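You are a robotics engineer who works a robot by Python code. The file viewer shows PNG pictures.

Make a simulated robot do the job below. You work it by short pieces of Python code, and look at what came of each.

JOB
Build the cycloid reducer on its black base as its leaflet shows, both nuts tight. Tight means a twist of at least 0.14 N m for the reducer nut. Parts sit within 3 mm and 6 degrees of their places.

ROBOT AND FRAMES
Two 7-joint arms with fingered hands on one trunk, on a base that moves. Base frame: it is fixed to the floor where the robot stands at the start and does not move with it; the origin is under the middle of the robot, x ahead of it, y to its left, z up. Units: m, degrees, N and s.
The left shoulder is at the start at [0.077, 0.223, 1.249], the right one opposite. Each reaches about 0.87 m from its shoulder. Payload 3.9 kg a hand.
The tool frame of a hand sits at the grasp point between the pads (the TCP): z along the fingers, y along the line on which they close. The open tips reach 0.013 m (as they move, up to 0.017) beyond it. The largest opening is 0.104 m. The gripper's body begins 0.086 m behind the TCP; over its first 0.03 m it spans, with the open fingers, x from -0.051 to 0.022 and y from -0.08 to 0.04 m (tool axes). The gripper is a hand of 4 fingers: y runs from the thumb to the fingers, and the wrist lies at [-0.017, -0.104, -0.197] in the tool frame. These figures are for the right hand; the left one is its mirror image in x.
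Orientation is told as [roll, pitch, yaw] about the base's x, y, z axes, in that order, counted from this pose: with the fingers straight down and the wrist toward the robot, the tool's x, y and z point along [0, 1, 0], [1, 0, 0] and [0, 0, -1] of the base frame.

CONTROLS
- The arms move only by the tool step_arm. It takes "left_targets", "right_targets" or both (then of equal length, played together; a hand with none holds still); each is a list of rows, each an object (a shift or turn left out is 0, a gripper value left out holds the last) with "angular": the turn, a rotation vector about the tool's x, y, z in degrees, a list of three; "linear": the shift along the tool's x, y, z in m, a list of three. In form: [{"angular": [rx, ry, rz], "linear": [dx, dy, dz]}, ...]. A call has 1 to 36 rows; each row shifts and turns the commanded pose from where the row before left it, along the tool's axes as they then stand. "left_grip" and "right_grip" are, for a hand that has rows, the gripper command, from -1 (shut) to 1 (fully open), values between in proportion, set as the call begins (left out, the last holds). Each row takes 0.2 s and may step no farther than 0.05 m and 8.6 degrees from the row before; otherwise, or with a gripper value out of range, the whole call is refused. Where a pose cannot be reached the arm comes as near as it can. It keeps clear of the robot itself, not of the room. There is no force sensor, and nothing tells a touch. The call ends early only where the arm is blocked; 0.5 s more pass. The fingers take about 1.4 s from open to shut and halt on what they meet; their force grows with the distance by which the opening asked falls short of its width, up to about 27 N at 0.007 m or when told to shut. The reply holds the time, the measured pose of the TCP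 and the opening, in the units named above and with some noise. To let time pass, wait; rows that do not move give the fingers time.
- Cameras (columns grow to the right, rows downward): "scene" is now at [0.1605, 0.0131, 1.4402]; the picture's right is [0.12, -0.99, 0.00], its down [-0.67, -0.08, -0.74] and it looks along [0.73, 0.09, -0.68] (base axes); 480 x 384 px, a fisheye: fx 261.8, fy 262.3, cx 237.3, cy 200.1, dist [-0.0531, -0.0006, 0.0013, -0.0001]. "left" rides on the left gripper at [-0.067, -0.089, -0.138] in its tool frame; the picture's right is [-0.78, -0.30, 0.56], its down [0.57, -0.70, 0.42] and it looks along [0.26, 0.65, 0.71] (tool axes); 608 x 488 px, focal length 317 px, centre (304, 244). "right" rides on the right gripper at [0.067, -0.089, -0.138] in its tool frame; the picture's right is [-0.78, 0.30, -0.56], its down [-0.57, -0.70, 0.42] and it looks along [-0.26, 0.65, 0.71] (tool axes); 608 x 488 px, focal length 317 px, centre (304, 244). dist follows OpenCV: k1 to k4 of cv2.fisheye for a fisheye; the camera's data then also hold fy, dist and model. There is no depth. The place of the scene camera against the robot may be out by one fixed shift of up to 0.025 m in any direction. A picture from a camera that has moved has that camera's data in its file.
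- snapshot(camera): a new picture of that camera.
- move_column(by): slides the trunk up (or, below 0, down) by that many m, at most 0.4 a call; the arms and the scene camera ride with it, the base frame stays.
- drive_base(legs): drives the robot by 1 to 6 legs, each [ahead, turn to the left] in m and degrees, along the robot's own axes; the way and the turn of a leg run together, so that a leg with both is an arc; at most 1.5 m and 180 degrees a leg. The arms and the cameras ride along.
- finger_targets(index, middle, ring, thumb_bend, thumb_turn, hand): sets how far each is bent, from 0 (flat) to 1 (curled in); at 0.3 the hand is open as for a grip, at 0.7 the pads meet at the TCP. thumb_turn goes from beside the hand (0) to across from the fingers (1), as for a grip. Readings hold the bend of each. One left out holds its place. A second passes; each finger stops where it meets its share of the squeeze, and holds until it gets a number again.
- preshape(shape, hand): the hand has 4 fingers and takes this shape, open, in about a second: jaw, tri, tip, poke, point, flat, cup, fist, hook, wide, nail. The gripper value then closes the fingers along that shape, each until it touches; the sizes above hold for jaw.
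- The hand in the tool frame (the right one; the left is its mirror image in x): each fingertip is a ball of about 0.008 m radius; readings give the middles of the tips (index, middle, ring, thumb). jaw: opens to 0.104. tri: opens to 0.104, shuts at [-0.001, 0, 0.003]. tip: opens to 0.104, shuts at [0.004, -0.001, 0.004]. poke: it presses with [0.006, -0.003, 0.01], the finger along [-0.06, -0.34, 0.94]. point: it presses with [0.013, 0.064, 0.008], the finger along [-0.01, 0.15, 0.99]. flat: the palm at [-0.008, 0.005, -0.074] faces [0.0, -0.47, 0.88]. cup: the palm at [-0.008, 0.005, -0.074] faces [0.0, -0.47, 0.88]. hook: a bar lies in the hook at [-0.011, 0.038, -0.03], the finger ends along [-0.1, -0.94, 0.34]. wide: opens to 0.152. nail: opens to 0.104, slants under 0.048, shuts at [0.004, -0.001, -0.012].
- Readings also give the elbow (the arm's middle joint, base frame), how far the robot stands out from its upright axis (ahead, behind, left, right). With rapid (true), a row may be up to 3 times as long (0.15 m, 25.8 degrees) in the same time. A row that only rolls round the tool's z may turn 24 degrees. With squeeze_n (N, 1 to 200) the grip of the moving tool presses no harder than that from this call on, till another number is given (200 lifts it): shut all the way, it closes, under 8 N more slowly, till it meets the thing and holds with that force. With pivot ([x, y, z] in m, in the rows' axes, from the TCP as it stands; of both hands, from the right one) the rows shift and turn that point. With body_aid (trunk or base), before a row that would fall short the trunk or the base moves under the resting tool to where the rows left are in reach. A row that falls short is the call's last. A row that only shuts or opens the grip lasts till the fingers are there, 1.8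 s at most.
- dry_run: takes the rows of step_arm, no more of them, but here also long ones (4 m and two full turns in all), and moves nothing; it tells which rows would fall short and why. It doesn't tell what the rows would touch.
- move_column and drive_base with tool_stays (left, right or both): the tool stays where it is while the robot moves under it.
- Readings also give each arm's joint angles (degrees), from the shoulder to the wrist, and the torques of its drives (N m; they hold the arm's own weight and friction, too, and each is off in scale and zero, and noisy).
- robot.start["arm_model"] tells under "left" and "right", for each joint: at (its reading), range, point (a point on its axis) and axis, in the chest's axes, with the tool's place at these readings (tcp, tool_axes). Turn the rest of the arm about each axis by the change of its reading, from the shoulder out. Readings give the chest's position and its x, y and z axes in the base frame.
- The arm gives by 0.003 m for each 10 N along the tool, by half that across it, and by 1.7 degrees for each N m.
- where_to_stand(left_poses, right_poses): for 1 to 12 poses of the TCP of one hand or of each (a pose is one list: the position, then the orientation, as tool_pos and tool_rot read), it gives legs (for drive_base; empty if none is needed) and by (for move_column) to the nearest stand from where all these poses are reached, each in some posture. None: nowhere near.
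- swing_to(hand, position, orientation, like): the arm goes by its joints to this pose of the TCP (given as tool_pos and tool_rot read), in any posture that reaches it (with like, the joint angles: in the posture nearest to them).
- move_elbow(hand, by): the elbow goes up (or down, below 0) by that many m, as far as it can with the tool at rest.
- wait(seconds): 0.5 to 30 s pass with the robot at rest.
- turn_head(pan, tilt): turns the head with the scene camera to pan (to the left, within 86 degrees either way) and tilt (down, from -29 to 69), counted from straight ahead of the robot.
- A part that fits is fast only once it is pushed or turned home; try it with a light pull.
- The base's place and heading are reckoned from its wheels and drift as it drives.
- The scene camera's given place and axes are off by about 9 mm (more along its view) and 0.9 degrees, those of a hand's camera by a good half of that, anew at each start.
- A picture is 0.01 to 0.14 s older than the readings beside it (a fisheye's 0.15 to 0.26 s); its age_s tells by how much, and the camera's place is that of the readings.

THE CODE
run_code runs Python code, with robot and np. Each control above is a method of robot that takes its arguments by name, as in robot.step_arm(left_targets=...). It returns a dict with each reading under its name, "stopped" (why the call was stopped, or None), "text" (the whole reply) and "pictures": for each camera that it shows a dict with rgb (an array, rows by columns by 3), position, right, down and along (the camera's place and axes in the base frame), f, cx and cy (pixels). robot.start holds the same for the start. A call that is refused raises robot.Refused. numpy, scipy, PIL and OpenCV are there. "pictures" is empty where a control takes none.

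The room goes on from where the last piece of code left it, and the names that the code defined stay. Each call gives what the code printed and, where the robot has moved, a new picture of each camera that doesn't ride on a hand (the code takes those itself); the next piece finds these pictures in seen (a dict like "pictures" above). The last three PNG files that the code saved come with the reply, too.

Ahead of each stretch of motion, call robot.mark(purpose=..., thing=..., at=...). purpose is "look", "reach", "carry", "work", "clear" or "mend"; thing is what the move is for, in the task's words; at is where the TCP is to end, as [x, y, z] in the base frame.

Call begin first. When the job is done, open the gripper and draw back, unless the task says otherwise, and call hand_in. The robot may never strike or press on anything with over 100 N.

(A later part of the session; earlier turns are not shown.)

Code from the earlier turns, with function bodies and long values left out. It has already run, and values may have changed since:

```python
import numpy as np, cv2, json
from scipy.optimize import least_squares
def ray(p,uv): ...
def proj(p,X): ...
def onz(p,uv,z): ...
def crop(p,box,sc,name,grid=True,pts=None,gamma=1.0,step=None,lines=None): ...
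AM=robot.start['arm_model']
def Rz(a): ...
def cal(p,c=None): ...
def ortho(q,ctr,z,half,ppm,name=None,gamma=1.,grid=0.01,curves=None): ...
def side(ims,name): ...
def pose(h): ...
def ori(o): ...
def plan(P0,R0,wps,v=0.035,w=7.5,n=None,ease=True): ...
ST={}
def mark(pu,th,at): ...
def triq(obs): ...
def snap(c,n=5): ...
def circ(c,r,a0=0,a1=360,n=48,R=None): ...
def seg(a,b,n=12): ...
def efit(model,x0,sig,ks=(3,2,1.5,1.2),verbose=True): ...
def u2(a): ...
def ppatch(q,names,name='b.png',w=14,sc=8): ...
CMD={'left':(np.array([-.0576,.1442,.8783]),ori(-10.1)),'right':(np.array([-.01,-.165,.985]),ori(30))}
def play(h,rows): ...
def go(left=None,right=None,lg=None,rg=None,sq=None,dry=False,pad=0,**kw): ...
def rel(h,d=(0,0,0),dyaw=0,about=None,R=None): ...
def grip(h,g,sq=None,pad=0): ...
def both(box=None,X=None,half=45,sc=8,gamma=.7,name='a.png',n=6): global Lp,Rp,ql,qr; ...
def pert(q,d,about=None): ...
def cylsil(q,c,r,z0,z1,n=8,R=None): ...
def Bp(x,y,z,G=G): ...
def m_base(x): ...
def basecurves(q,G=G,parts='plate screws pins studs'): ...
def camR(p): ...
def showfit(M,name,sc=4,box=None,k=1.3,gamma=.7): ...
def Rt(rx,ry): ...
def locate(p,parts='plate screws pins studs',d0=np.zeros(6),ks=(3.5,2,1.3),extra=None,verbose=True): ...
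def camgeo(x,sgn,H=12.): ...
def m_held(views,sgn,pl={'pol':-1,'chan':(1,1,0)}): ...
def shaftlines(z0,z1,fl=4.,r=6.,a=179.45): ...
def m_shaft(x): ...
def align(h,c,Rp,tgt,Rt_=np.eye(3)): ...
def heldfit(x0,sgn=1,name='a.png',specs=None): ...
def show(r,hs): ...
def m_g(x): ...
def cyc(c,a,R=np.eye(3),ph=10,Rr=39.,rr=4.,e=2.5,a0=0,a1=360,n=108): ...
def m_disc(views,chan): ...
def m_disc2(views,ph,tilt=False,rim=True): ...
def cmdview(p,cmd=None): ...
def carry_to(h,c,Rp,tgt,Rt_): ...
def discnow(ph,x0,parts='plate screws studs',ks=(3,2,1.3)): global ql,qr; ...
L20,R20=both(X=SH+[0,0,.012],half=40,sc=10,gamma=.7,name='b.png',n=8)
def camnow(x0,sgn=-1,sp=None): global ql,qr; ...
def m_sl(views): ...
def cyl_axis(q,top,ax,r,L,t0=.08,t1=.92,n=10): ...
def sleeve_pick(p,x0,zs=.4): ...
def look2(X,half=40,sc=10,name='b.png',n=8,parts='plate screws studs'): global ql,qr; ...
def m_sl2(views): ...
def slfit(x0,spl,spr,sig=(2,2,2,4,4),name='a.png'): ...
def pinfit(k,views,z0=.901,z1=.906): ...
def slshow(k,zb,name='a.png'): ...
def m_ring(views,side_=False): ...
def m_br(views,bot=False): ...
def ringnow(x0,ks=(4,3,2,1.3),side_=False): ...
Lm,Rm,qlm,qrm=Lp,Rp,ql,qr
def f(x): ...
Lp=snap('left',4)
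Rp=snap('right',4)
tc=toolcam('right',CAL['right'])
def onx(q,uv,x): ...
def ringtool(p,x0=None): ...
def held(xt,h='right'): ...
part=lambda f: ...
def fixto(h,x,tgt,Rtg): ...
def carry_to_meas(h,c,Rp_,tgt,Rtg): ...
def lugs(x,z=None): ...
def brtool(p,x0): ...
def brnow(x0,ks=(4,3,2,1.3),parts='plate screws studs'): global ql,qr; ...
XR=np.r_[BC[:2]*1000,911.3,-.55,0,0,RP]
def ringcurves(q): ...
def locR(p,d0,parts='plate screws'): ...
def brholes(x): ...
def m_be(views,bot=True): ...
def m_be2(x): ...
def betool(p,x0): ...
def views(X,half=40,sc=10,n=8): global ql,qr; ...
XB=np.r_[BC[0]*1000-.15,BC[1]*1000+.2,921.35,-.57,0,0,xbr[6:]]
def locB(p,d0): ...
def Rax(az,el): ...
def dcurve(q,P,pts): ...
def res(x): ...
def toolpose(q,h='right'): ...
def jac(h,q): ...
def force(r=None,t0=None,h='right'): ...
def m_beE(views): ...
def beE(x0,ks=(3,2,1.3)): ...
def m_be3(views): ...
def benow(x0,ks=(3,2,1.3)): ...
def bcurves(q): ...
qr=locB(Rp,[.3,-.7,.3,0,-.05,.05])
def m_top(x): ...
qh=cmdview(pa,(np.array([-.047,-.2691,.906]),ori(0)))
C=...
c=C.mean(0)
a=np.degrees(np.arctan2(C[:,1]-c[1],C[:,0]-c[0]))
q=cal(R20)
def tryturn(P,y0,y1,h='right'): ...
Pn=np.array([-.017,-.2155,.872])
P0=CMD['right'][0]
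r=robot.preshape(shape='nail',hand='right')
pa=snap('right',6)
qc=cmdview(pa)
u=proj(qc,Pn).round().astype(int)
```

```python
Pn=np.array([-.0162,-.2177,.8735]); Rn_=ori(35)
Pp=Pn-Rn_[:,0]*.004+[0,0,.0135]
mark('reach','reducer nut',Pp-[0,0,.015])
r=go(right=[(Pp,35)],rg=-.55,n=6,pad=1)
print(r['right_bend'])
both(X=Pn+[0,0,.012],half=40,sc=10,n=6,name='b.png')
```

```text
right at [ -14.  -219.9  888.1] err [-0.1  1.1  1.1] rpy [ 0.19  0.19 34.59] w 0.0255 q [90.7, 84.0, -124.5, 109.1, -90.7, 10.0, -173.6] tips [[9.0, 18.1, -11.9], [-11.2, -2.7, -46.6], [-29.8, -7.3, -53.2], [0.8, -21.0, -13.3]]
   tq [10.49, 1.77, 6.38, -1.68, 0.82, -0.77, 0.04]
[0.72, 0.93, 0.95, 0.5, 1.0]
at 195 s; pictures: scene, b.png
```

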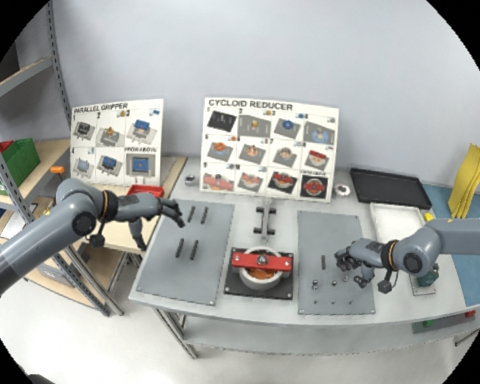

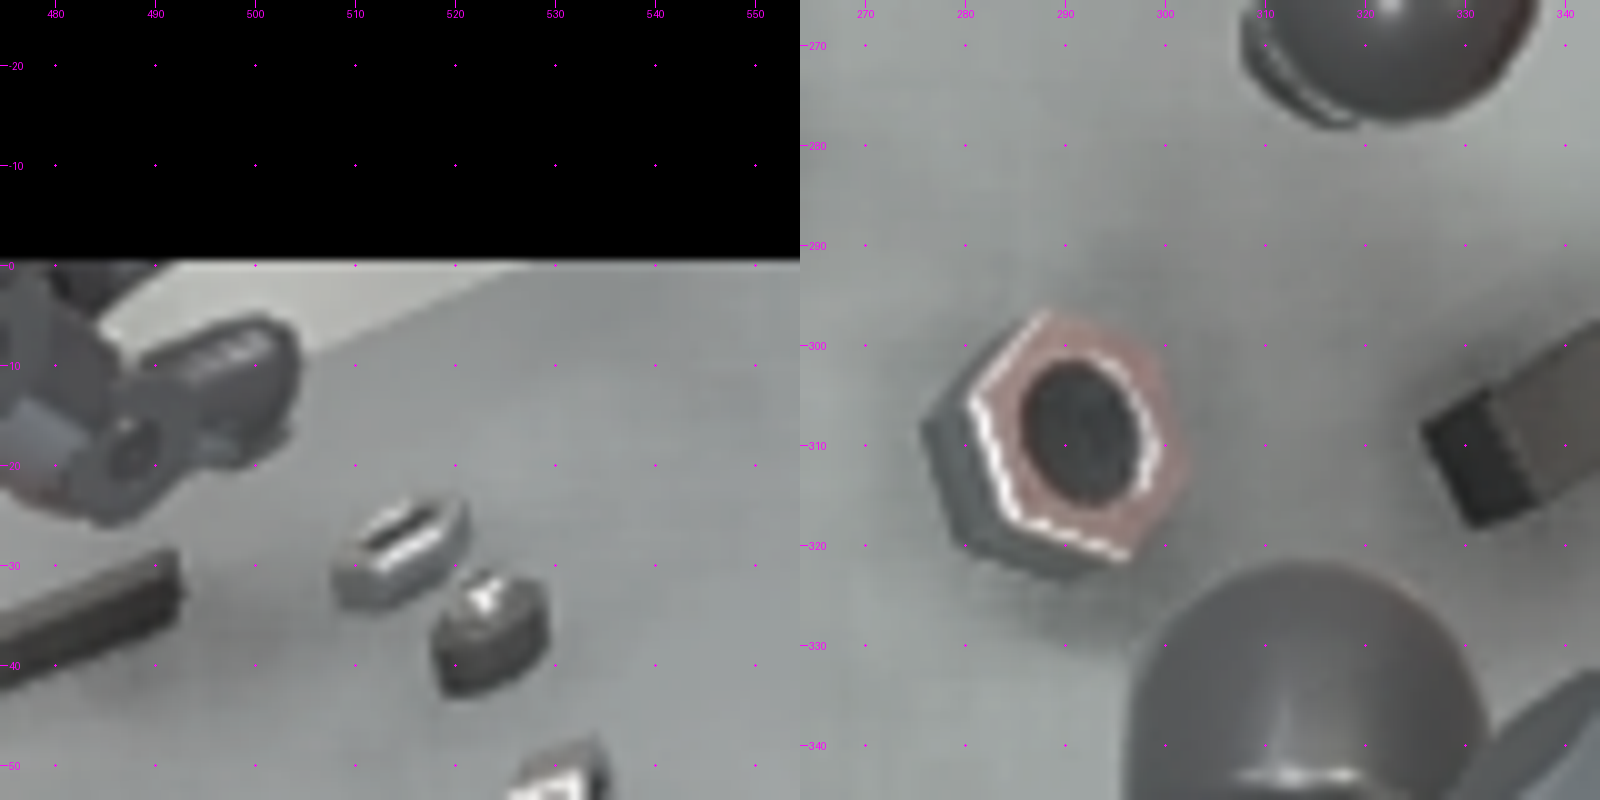

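```python
crop(qr,(250,190,430,420),5,'a.png',gamma=.6)
S=snap('scene',8); crop(S,(325,235,395,300),14,'c.png',gamma=.7)
ql=locB(Lp,[0,-.3,.6,.17,.1,-.1]); 
Pt,Rtl=toolpose(qr); T=[Pt+Rtl@t for t in ST['right_fingertips']]
print([ (t*1000).round(1) for t in T])
crop(ql,(460,0,540,50),16,'b.png',gamma=.6,pts=proj(ql,np.array(T)))
for nm,uv in [('nail tip',(503.5,17)),('nail heel',(497,20.3)),('DIP',(488,18.5)),('DIP low',(485.5,26))]:
    o,d=ray(ql,uv); o=Rtl.T@(o-Pt); d=Rtl.T@d; print(nm,[((o+d*(x-o[0])/d[0])*1000).round(1) for x in(.009,.014,.018)])
```

```text
left view shift [-0.18 -0.62  0.32  0.2  -0.07 -0.08] n 358 inl 253 med 0.26
[array([  -4.2, -202.2,  900. ]), array([  -9.7, -230.7,  934.7]), array([  -2.9, -248.6,  941.2]), array([ -31.7, -231.2,  901.5])]
nail tip [array([ 9. , 13.1, -4.6]), array([14. , 15. , -6.7]), array([18. , 16.5, -8.4])]
nail heel [array([ 9. , 20.4, -5.6]), array([14. , 22.2, -7.7]), array([18. , 23.6, -9.4])]
DIP [array([  9. ,  29.1, -13.9]), array([ 14. ,  30.8, -15.9]), array([ 18. ,  32.1, -17.5])]
DIP low [array([ 9. , 33.5, -7.7]), array([14. , 35.1, -9.8]), array([ 18. ,  36.4, -11.4])]
at 195 s; pictures: a.png, c.png, b.png
```

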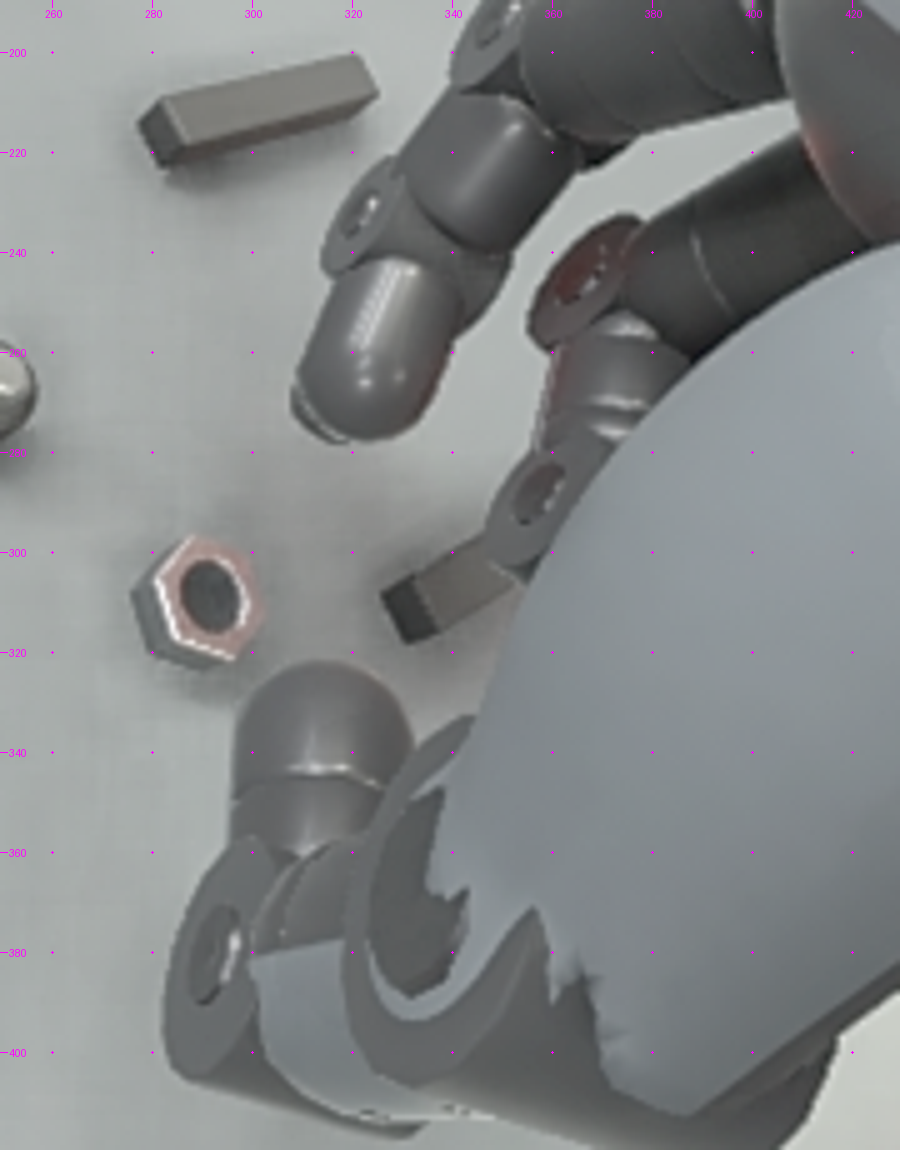

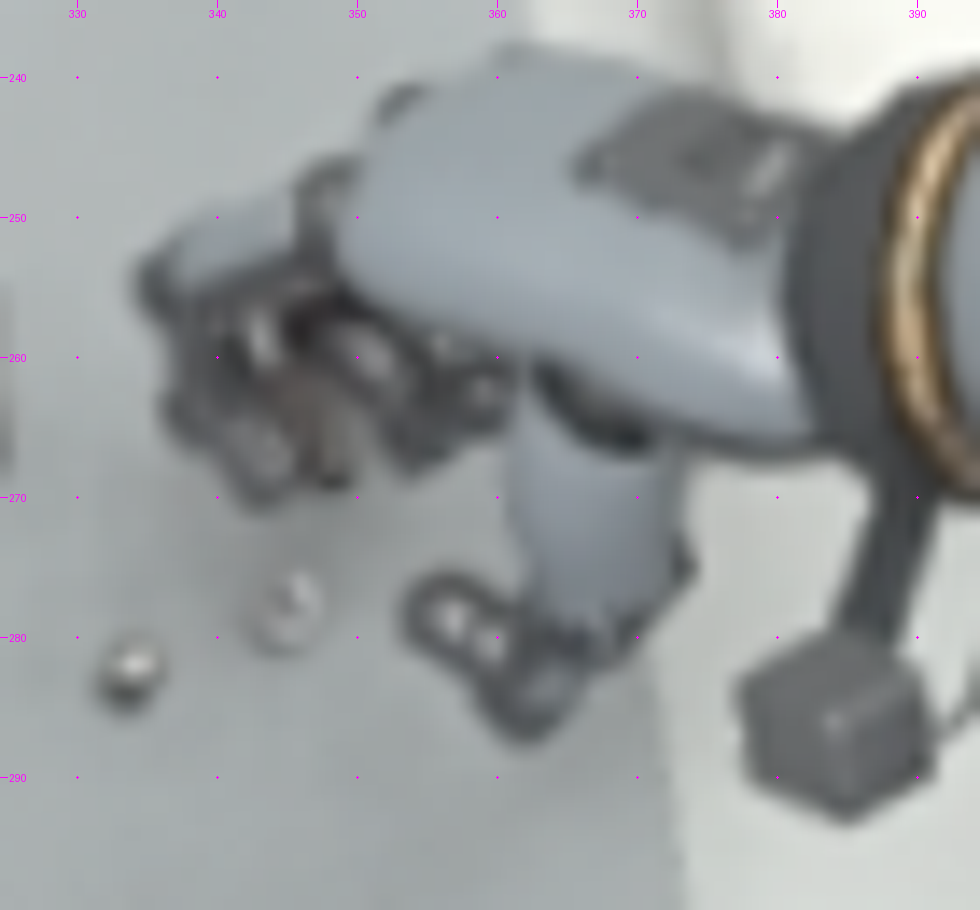

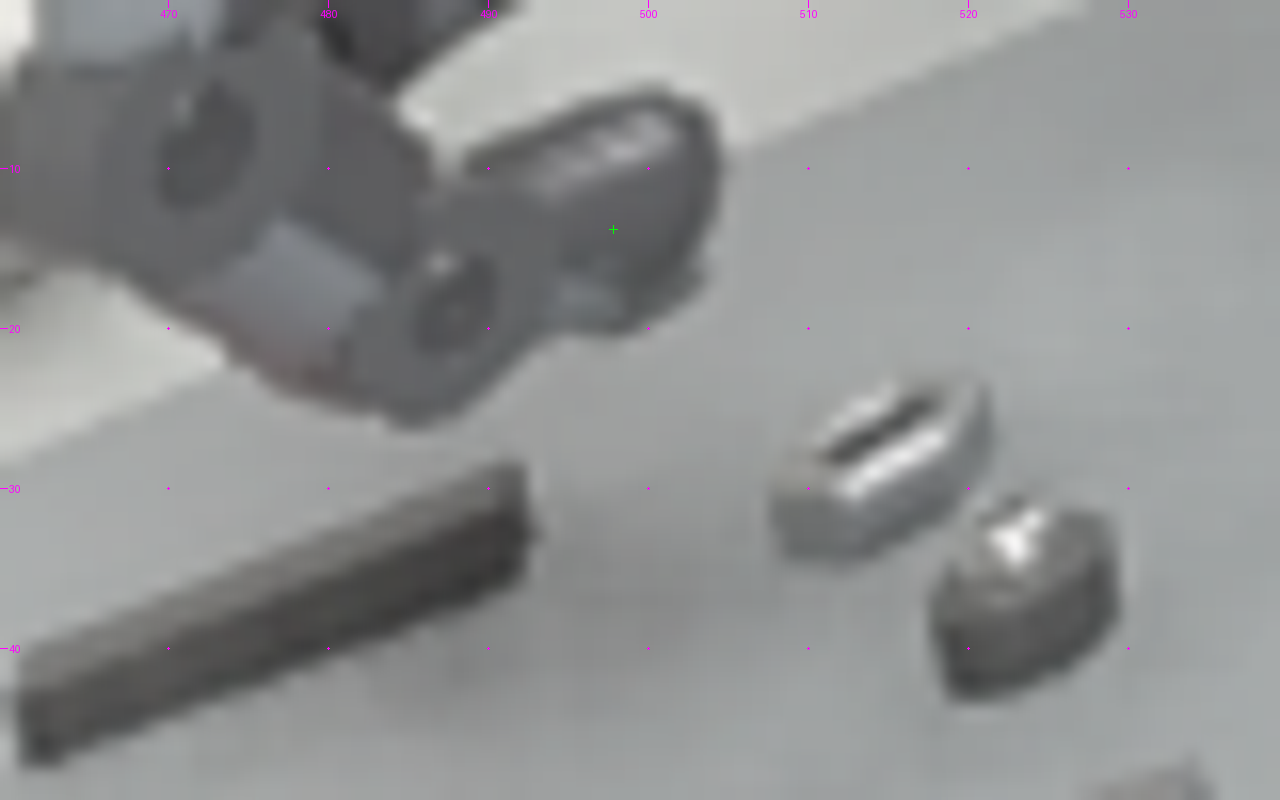

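```python
qc=cmdview(Rp)
def hexc(c,a,R=np.eye(3),af=.013,n=5):
    V=[c+R@u2(a+30+60*k)*af/np.sqrt(3) for k in range(7)]
    return [seg(V[k]+(V[k+1]-V[k])*.15,V[k]+(V[k+1]-V[k])*.85,n) for k in range(6)]
for z in(.8725,.8735,.8745): print((onz(qc,(291.7,308.9),z)*1000).round(1))
print(triq([(ql,(514.6,26.4)),(qr,(291.7,308.9))])*1000)
print(AM['right']['range'])
c=onz(qc,(291.7,308.9),.8737)
for y in(35,33):
    Rn_=ori(y); Pg=np.r_[c[:2],.8622]-Rn_[:,0]*.0045+Rn_[:,1]*.0012
    go(right=[(Pg+[0,0,.012],y),(Pg,y)],v=.008,dry=True)
```

```text
[ -15.6 -216.9  872.5]
[ -16.4 -216.9  873.5]
[ -17.1 -216.9  874.5]
[ -14.7732 -215.7954  872.1451]
[[-66.0, 170.0], [-23.0, 147.0], [-147.0, 147.0], [2.0, 144.0], [-164.0, 164.0], [-115.0, 115.0], [-172.0, 172.0]]
5 every row is in reach
right fingertips at the last pose, as now bent (base frame): [[0.921, -0.101, 0.876], [0.931, -0.128, 0.91], [0.947, -0.14, 0.918], [0.913, -0.141, 0.877]]
5 every row is in reach
right fingertips at the last pose, as now bent (base frame): [[0.922, -0.101, 0.876], [0.931, -0.129, 0.91], [0.946, -0.141, 0.918], [0.912, -0.141, 0.877]]
at 195 s; pictures: scene
```

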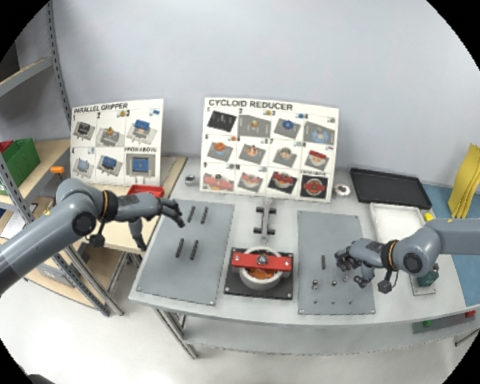

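```python
c=np.array([-.0158,-.2169]); y=33; Rn_=ori(y); Pg=np.r_[c,.8625]-Rn_[:,0]*.0045+Rn_[:,1]*.0012
mark('reach','reducer nut',Pg)
r=go(right=[(Pg+[0,0,.012],y),(Pg,y)],v=.007)
both(X=np.r_[c,.872],half=40,sc=10,n=6,name='b.png')
print(np.array(r['right_fingertips'])*1000)
```

```text
right at [ -12.9 -219.1  863.3] err [-0.6  1.   0.8] rpy [-0.04 -0.09 32.9 ] w 0.023 q [84.2, 81.0, -118.2, 107.2, -108.0, 10.9, -155.6] tips [[8.7, 18.8, -12.5], [-11.2, -2.7, -46.6], [-29.8, -7.3, -53.2], [1.3, -19.7, -12.5]]
   tq [11.74, 3.41, 6.37, -1.27, 0.79, -0.59, 0.03]
[[  8.7  18.8 -12.5]
 [-11.2  -2.7 -46.6]
 [-29.8  -7.3 -53.2]
 [  1.3 -19.7 -12.5]]
at 196 s; pictures: scene, b.png
```

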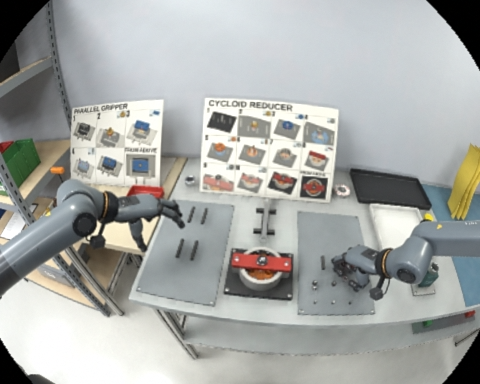

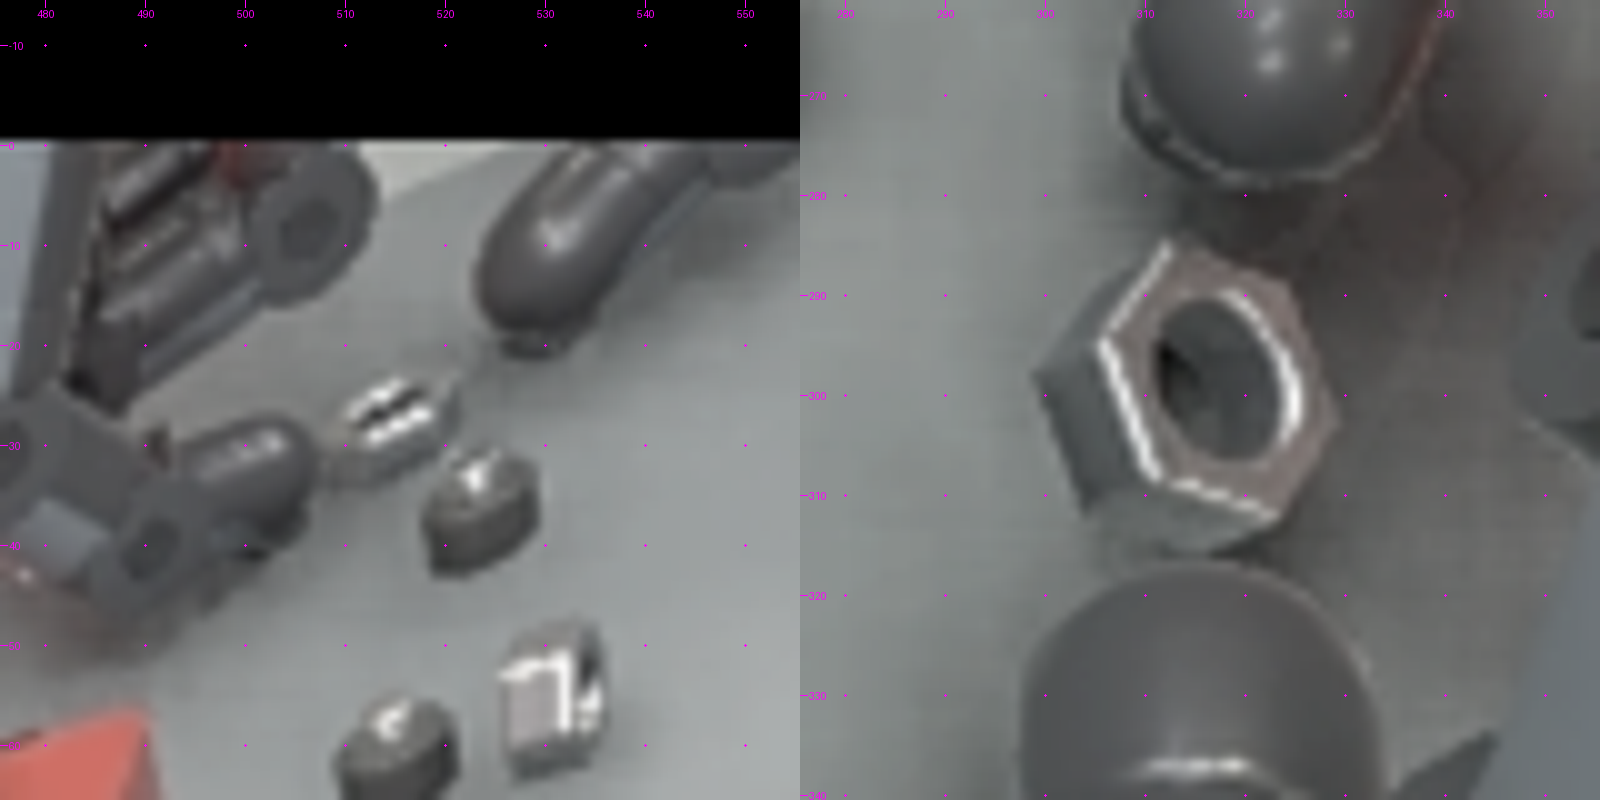

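```python
def onzt(uv,z): 
    o,d=ray(tc,uv); return (o+d*(z/1000-o[2])/d[2])*1000
for z in(-9,-10,-11): print(onzt((317.5,298.3),z).round(1))
r=go(right=[rel('right',(0,0,-1.8))]); 
mark('reach','reducer nut',CMD['right'][0])
r=grip('right',-1,sq=5,pad=3)
both(X=np.r_[c,.872],half=40,sc=10,n=6,name='b.png')
```

```text
[ 3.2  0.6 -9. ]
[  3.7  -0.1 -10. ]
[  4.3  -0.8 -11. ]
right at [ -12.1 -216.9  862.2] err [0.2 3.1 1.5] rpy [ 0.14 -0.04 32.84] w 0.023 q [83.9, 80.9, -118.0, 107.1, -108.4, 10.9, -155.2] tips [[8.7, 18.8, -12.5], [-11.2, -2.7, -46.6], [-29.8, -7.3, -53.2], [1.3, -19.7, -12.5]]
   tq [11.29, 3.41, 5.86, -1.82, 0.69, -0.7, 0.06]
right at [ -12.7 -218.3  862.8] err [-0.3  1.8  2.1] rpy [ 0.03 -0.09 32.76] w 0.0082 q [84.0, 80.9, -118.0, 107.2, -108.3, 10.9, -155.3] tips [[8.0, 9.2, -11.9], [-12.0, -3.0, -53.9], [-30.3, -6.6, -62.4], [0.0, -15.2, -13.2]]
   tq [11.02, 3.51, 5.94, -1.89, 0.61, -0.62, 0.03]
at 199 s; pictures: scene, b.png
```

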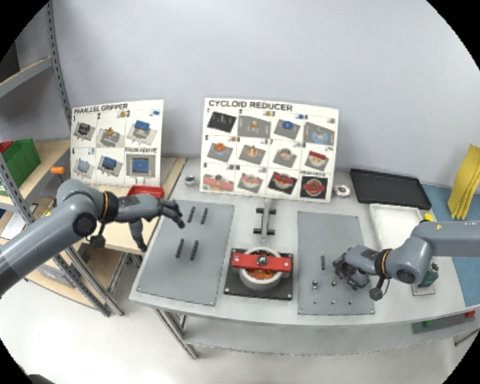

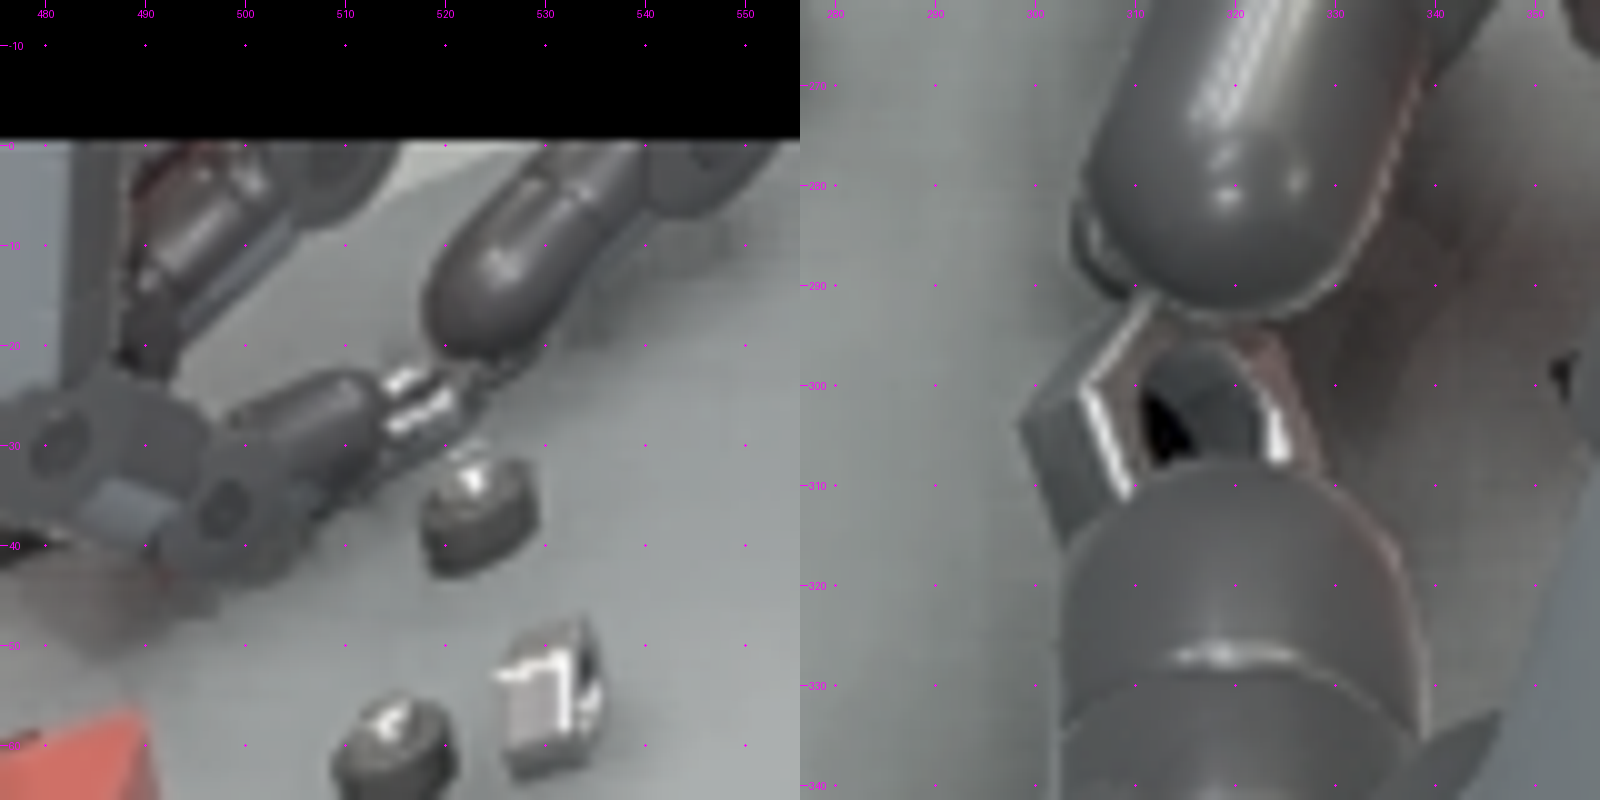

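```python
pn0=Rp
w1=rel('right',(0,0,24))
mark('carry','reducer nut',Bp(0,57,935))
r=go(right=[w1],v=.008,ease=False)
pa=snap('right',6)
side([crop(pn0,(285,275,345,335),13,None,gamma=.6),crop(pa,(285,275,345,335),13,None,gamma=.6)],'a.png')
crop(snap('left',6),(480,0,560,50),14,'b.png',gamma=.6)
```

```text
right at [ -11.  -218.8  885.9] err [1.3 1.2 1.2] rpy [-0.04 -0.18 32.9 ] w 0.0076 q [88.3, 83.8, -120.7, 109.4, -101.0, 11.8, -162.1] tips [[8.0, 9.2, -11.9], [-11.7, -2.9, -55.8], [-30.2, -4.7, -63.0], [0.1, -14.1, -12.8]]
   tq [10.96, 2.7, 6.24, -1.56, 0.79, -0.62, 0.0]
at 200 s; pictures: scene, a.png, b.png
```

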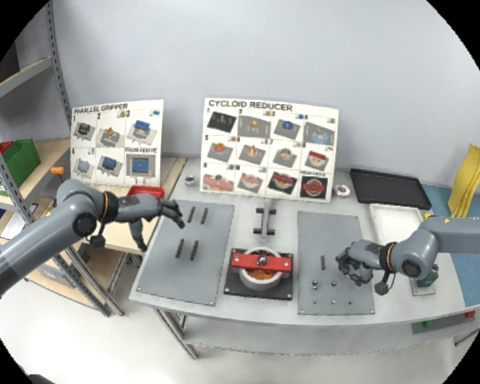

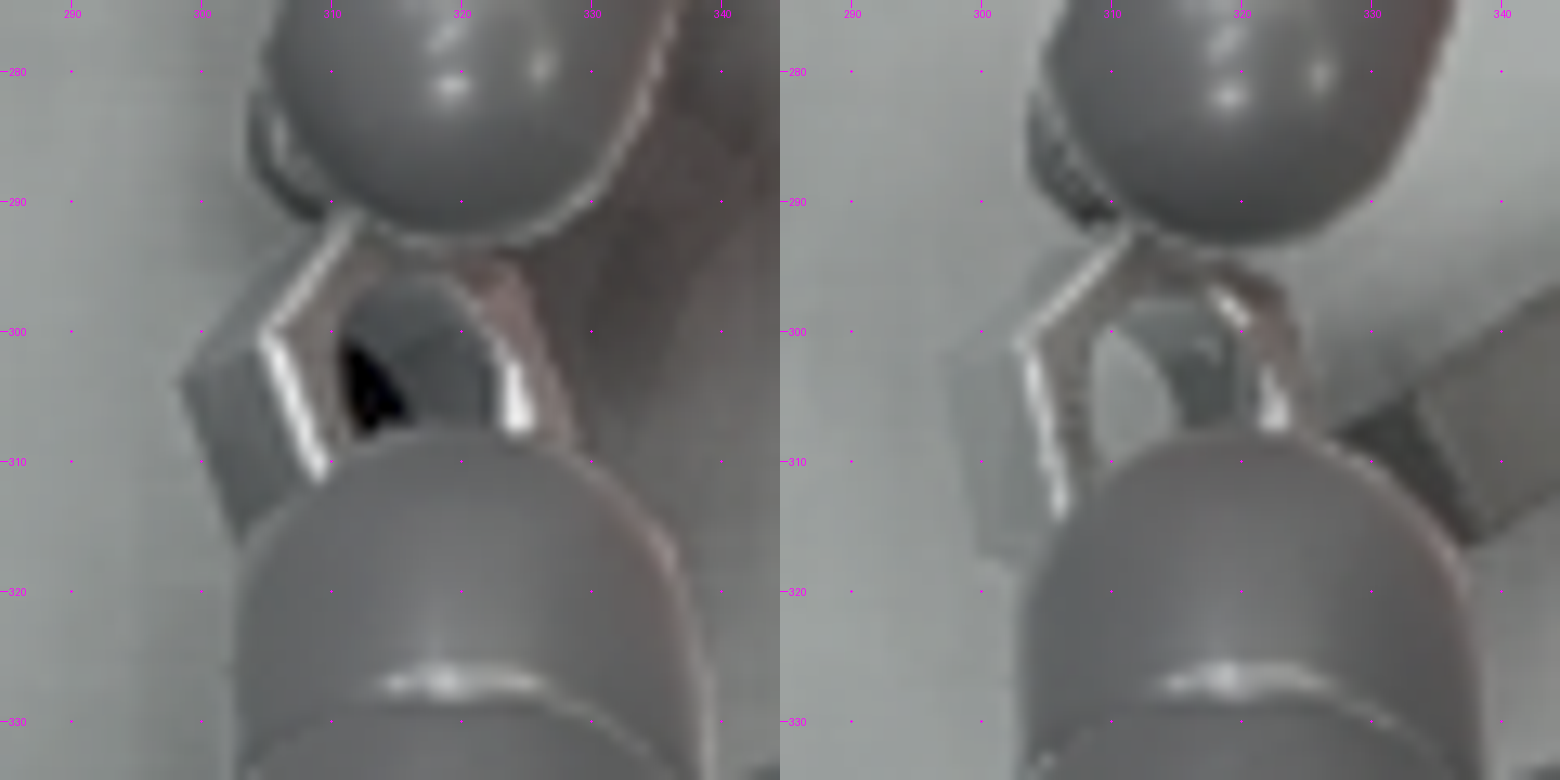

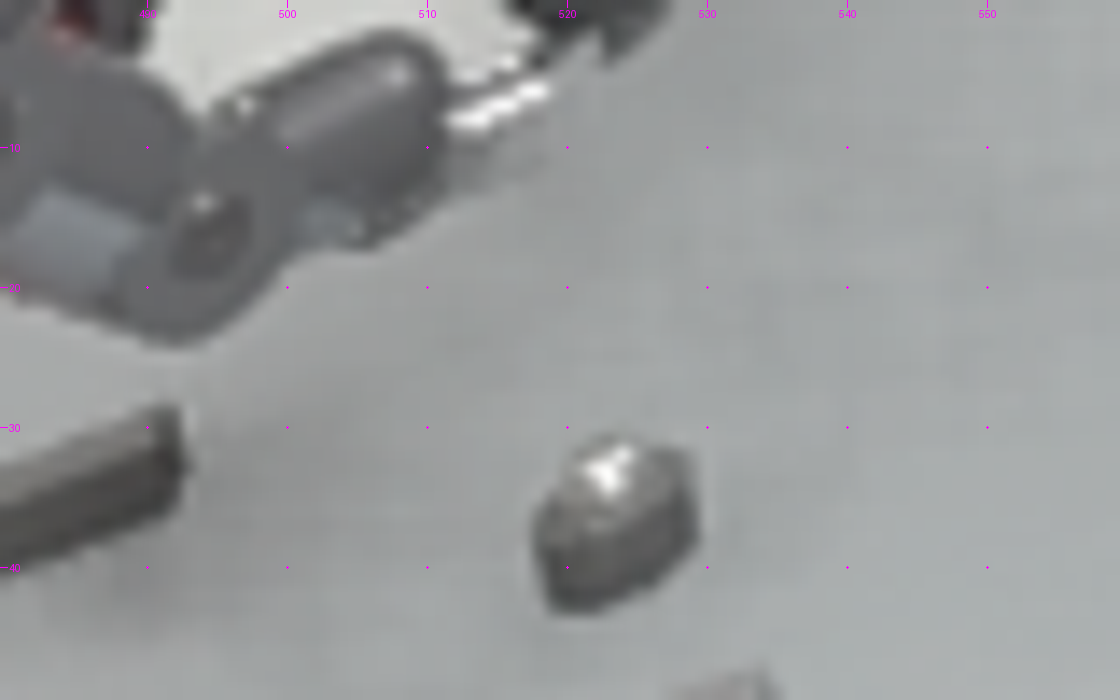

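```python
qt=cmdview(pa,(np.zeros(3),ori(0)))
def nutV(x,H=.0065,af=.0128):
    R=Rt(x[4],x[5])@Rz(x[3]); c=np.array(x[:3])/1000
    T=np.array([c+R@u2(30+60*k)*af/np.sqrt(3) for k in range(6)]); return T,T-R[:,2]*H,c,R
def nutpnp(obs,x0,sig):
    def f(x):
        T,B,c,R=nutV(x); r=[]
        for q,kind,k,uv in obs:
            X={'t':T[k],'b':B[k],'c':c}[kind]; r+=list((proj(q,X)-uv)/.4)
        return np.r_[r,(x-np.array(x0))/np.array(sig)]
    s=least_squares(f,np.array(x0,float)); print(s.x.round(1),'sd',np.sqrt(np.diag(np.linalg.inv(s.jac.T@s.jac))).round(1),'res',(s.fun[:-6]*.4).round(1)); return s.x
def nutlines(q,x):
    T,B,c,R=nutV(x); return [proj(q,np.vstack([T,T[:1]])),proj(q,np.vstack([B,B[:1]])),proj(q,circ(c,.004,n=24,a1=359,R=R)[0])]
n0=nutpnp([(qt,'t',0,(311.4,291)),(qt,'t',1,(304.9,301)),(qt,'t',5,(324.1,294.3)),(qt,'b',1,(298.3,304.1)),(qt,'b',2,(303.1,316.7))],[-3,4,10,15,0,0],[3,3,1,20,20,20])
n1=nutpnp([(qt,'t',0,(311.8,292.3)),(qt,'t',1,(303.1,301)),(qt,'t',2,(306.3,314.5)),(qt,'t',5,(323.2,296.8)),(qt,'b',1,(297.2,301.4)),(qt,'b',2,(299.9,317))],[-3,4,9,15,0,0],[3,3,1,20,20,20])
side([crop(pn0,(285,275,345,335),13,None,gamma=.6,lines=nutlines(qt,n0)),crop(pa,(285,275,345,335),13,None,gamma=.6,lines=nutlines(qt,n1))],'a.png')
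```

```text
[-2.9  2.5  9.2 18.3 -1.3 -6.3] sd [0.6 0.4 0.9 1.3 2.  2. ] res [ 0.6 -0.3 -0.3  0.  -0.2 -0.2 -0.1 -0.4  0.1  0.8]
[-3.2  2.5  7.8 10.6  0.5 -9.2] sd [0.6 0.4 0.8 1.1 1.7 1.6] res [ 0.3 -0.8  0.1 -0.5 -0.1  0.7  0.4 -0.  -0.4  1.  -0.2 -0.4]
at 200 s; pictures: a.png
```

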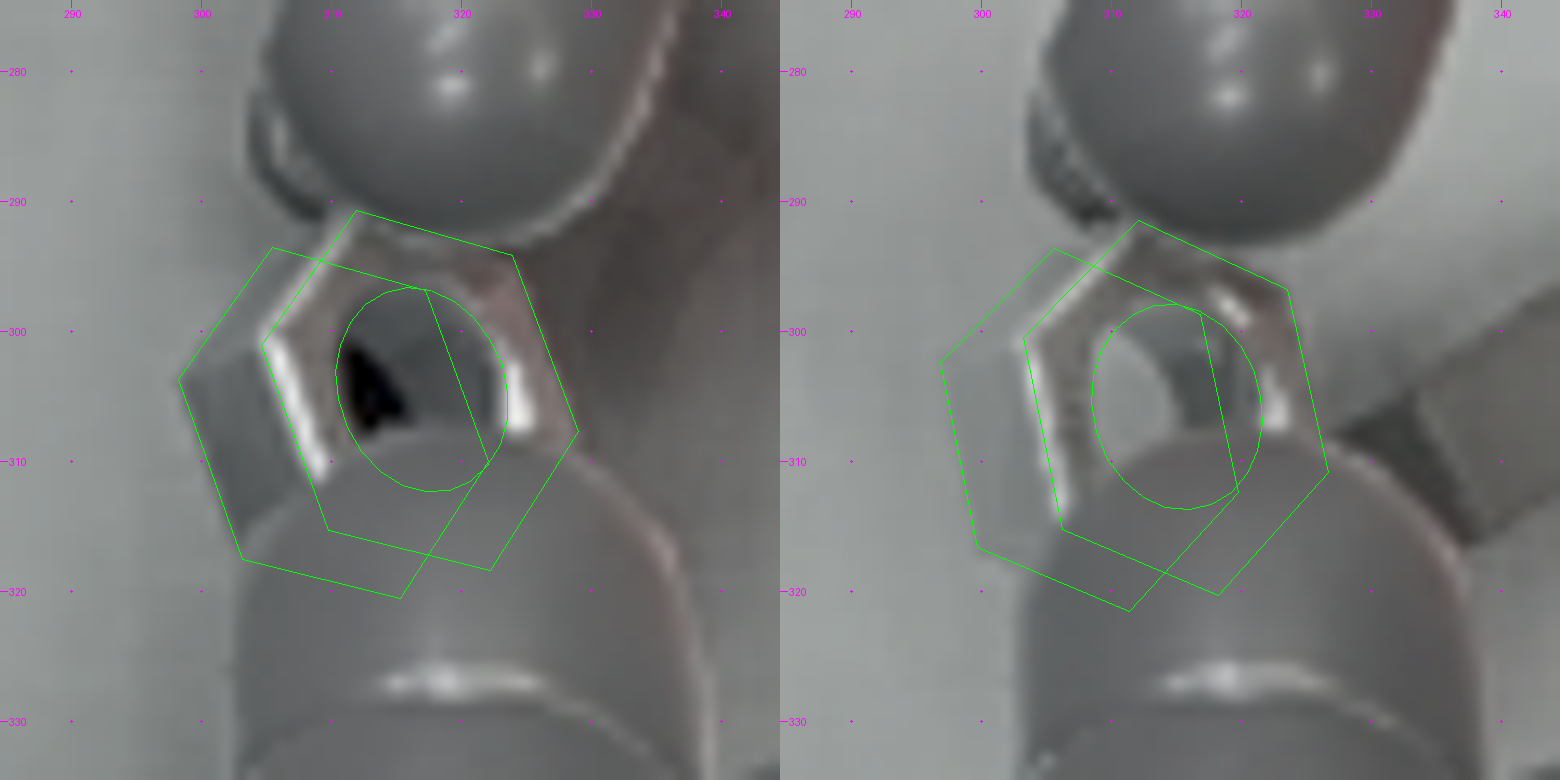

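```python
STUD={'L':np.array(Bp(0,57,930)),'R':np.array(Bp(0,-57,930))}
nt=np.array([.0028,-.003])   # nut centre in tool x,y
def over(s,y,z): R=ori(y); P=STUD[s]-R[:,0]*nt[0]-R[:,1]*nt[1]; return np.r_[P[0]-.0008,P[1]-.0012,z]
P0=CMD['right'][0]; Pt_=over('L',48,.936)
mark('carry','reducer nut',Pt_)
PL,RL=CMD['left']
r=go(right=[(P0+[0,.012,.045],32),([-.010,-.15,.958],33),([-.008,-.03,.96],42),(Pt_+[0,-.01,.018],47),(Pt_,48)],left=[(PL+[0,.025,0],RL)],v=.025)
views(STUD['L']+[0,0,.006],half=30,sc=13,n=8)
```

```text
left at [  0.1 259.7 966.9] err [ 0.1 -0.3  1.9] rpy [ -3.11 -11.87 -43.71] w 0.086 q [-1.8, 74.9, -9.4, 125.3, 84.5, -42.2, -13.7] tips [[-11.2, 50.7, 4.4], [11.0, 51.5, 4.6], [30.6, -7.4, -53.3], [0.9, -52.2, 2.8]]
right at [ -6.3  58.  939.1] err [0.4 0.3 3.1] rpy [ 0.03 -0.04 47.81] w 0.0075 q [97.6, 44.8, -105.5, 100.3, -106.8, 28.6, -137.6] tips [[8.0, 9.2, -11.9], [-11.7, -2.9, -55.8], [-30.2, -4.7, -63.0], [1.5, -14.7, -12.9]]
   tq [9.4, 8.56, 8.29, 4.05, -0.62, 0.73, 0.07]
   tq [15.64, 3.5, 7.39, -3.14, 0.71, -0.57, -0.1]
left view shift [ 0.93 -0.67 -0.1   0.1  -0.15 -0.05] n 339 inl 215 med 0.31
right view shift [ 1.85  1.82 -0.43  0.4  -0.44  0.31] n 193 inl 137 med 0.19
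at 204 s; pictures: scene, b.png
```

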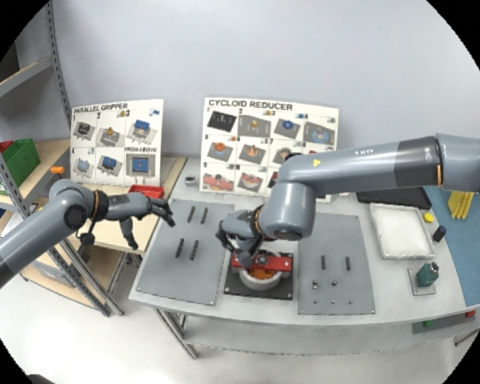

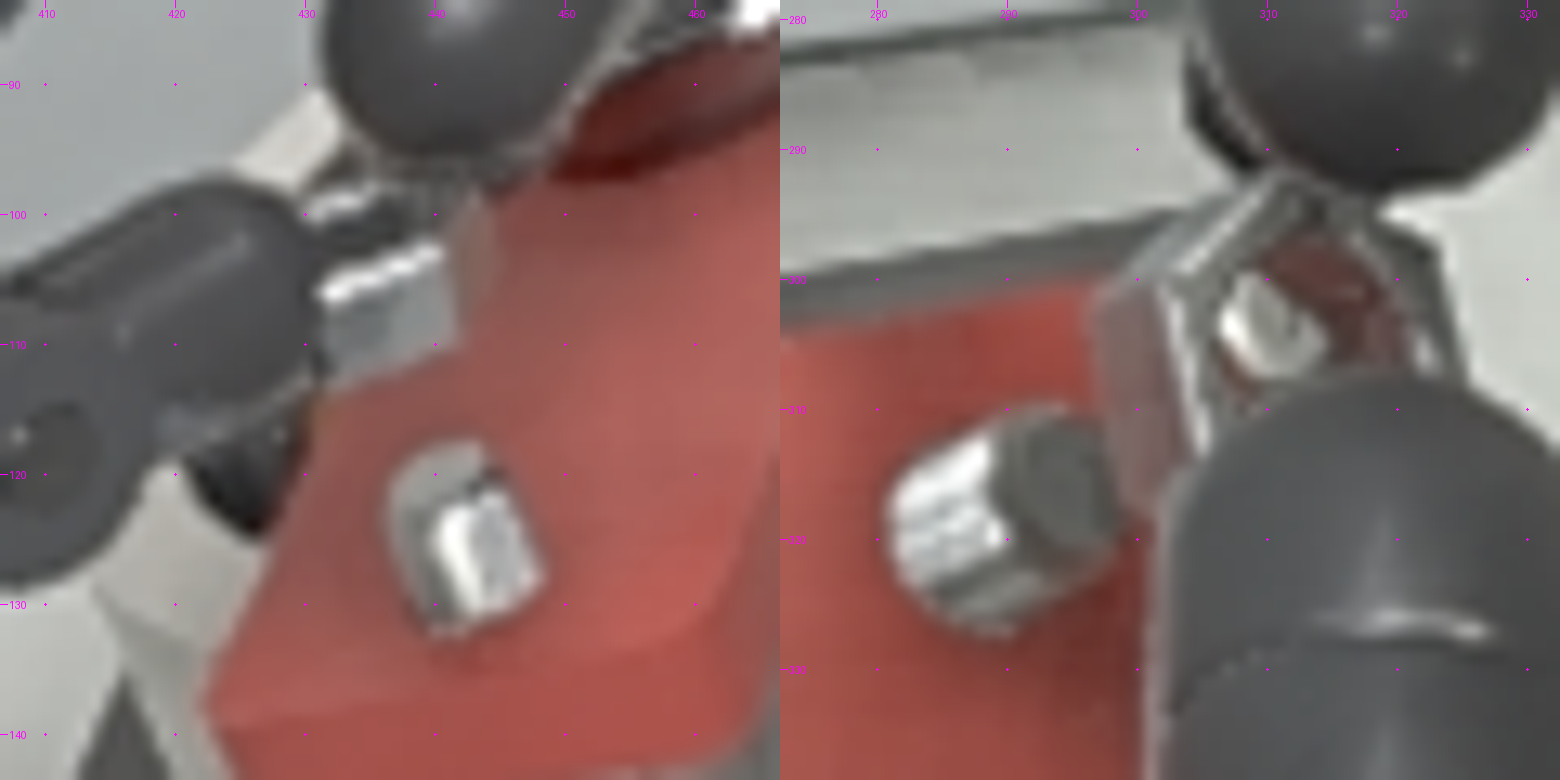

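```python
def bcurves(q): return [m_ring([q],True)(XR)[i] for i in(0,2,-1)]+m_br([q],True)(XB)[3:]
def loc0(p,d0): return locate(p,'plate screws',d0=d0,ks=(4,3,2,1.3))
ql=loc0(Lp,[.5,-.5,.5,.1,-.1,0]); qr=loc0(Rp,[1,.5,0,.1,-.2,.1])
St=triq([(ql,(440.3,119.5)),(qr,(293.7,315.3))]); print('stud',St*1000, proj(ql,St),proj(qr,St))
obs=[(ql,'t',1,(431.3,106.2)),(ql,'t',2,(440.6,102.7)),(ql,'b',1,(432.3,113.7)),(ql,'b',2,(442,109.9)),(ql,'b',3,(445,105)),
     (qr,'t',0,(310.6,291.7)),(qr,'t',1,(301.9,300.3)),(qr,'t',2,(305.4,313.3)),(qr,'t',5,(323.1,297.6)),(qr,'b',1,(296.3,301.2)),(qr,'b',2,(299.4,317))]
xn=nutpnp(obs,[-10,58,947,58,0,0],[5,5,5,20,20,20])
def shownut(x,name='a.png',half=26):
    ims=[]
    for q in(ql,qr):
        u=proj(q,x[:3]/1000-[0,0,.006]).round().astype(int); ims.append(crop(q,(u[0]-half,u[1]-half,u[0]+half,u[1]+half),15,None,gamma=.6,lines=nutlines(q,x)+[proj(q,circ(St,.0033,n=20,a1=359)[0])]))
    side(ims,name)
shownut(xn)
xb=efit(m_br([ql,qr],True),XB,[1,1,1,1,1,1]+[.01]*6,ks=(2,1.3)); xr_=efit(m_ring([ql,qr],True),XR,[1,1,1,1,1,1]+[.01]*7,ks=(2,1.3))
```

```text
left view shift [ 0.91  0.07  0.46 -0.06 -0.01 -0.07] n 115 inl 89 med 0.14
right view shift [ 1.8   1.88  0.73 -0.   -0.03  0.3 ] n 62 inl 47 med 0.12
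stud [-10.8262  59.1118 930.5967] [441.1833 119.7463] [294.1276 315.1641]
[ -7.6  59.4 945.8  46.2  -0.6  -0.9] sd [0.1 0.1 0.2 0.8 1.1 1.2] res [ 4.8  2.1  0.2 -0.7  6.3  1.2  1.1 -1.2 -6.6  1.4  2.5  0.6  1.8 -2.3 -0.2 -1.1  0.5  2.4  0.7  0.6 -1.1 -1.4]
fit [ -9.91   1.91 921.47  -0.58  -0.24  -0.55  17.06  66.78   4.02  56.75  13.18   9.83] sd [0.04 0.04 0.05 0.05 0.05 0.13 0.01 0.01 0.01 0.01 0.01 0.01] n 279 med 0.23
fit [-10.49   1.31 911.3   -0.02  -0.2   -0.15  51.01  42.     4.    56.9   35.8   10.06  67.1 ] sd [0.03 0.04 0.05 0.06 0.05 0.05 0.01 0.01 0.01 0.01 0.01 0.01 0.01] n 221 med 0.2
at 204 s; pictures: a.png
```

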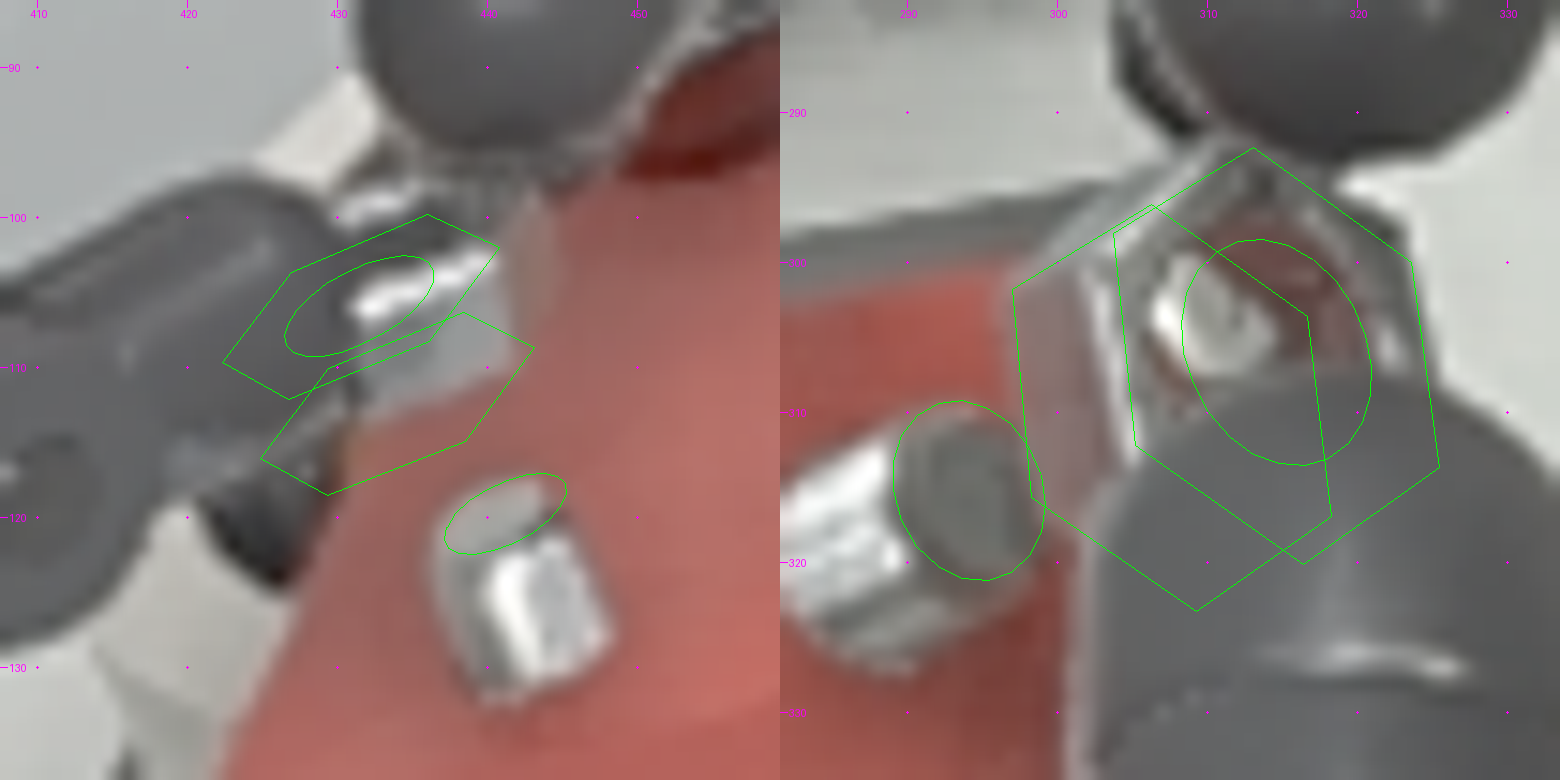

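```python
XB[:6]=[-10.1,1.8,921.4,-.58,0,0]; XR[:4]=[-10.5,1.4,911.3,-.2]
obs=[(ql,'t',0,(431,106.2)),(ql,'t',1,(440.6,102.7)),(ql,'b',0,(432.3,113.7)),(ql,'b',1,(442,109.9)),(ql,'b',2,(445,105)),
     (qr,'t',0,(310.6,291.7)),(qr,'t',1,(301.9,300.3)),(qr,'t',2,(305.4,313.3)),(qr,'t',5,(323.1,297.6)),(qr,'b',1,(296.3,301.2)),(qr,'b',2,(299.4,317))]
xn=nutpnp(obs,[-10,58,947,58,0,0],[5,5,5,20,20,20]); shownut(xn)
print(STUD['L']*1000, proj(ql,STUD['L']),proj(qr,STUD['L']))
Pt,Rtl=toolpose(qr); print(Pt*1000,CMD['right'][0]*1000, Rtl.T@(xn[:3]/1000-Pt)*1000)
```

```text
[-10.7  59.1 949.3  56.    3.4  -6.5] sd [0.1 0.1 0.2 0.9 1.3 1.3] res [-0.6  0.2 -0.4 -0.1 -0.3 -0.1 -0.4  0.  -0.1 -0.5  0.6 -0.6  0.  -0.7 -0.5  1.2 -0.1 -0.7 -0.5  1.2 -0.7 -0.2]
[ -9.99    58.5126 930.    ] [440.6094 120.0975] [295.06   316.2376]
[ -4.8462  59.9122 939.871 ] [ -6.7018  57.6685 936.    ] [ 3.8807 -4.4948 -9.4332]
at 204 s; pictures: a.png
```

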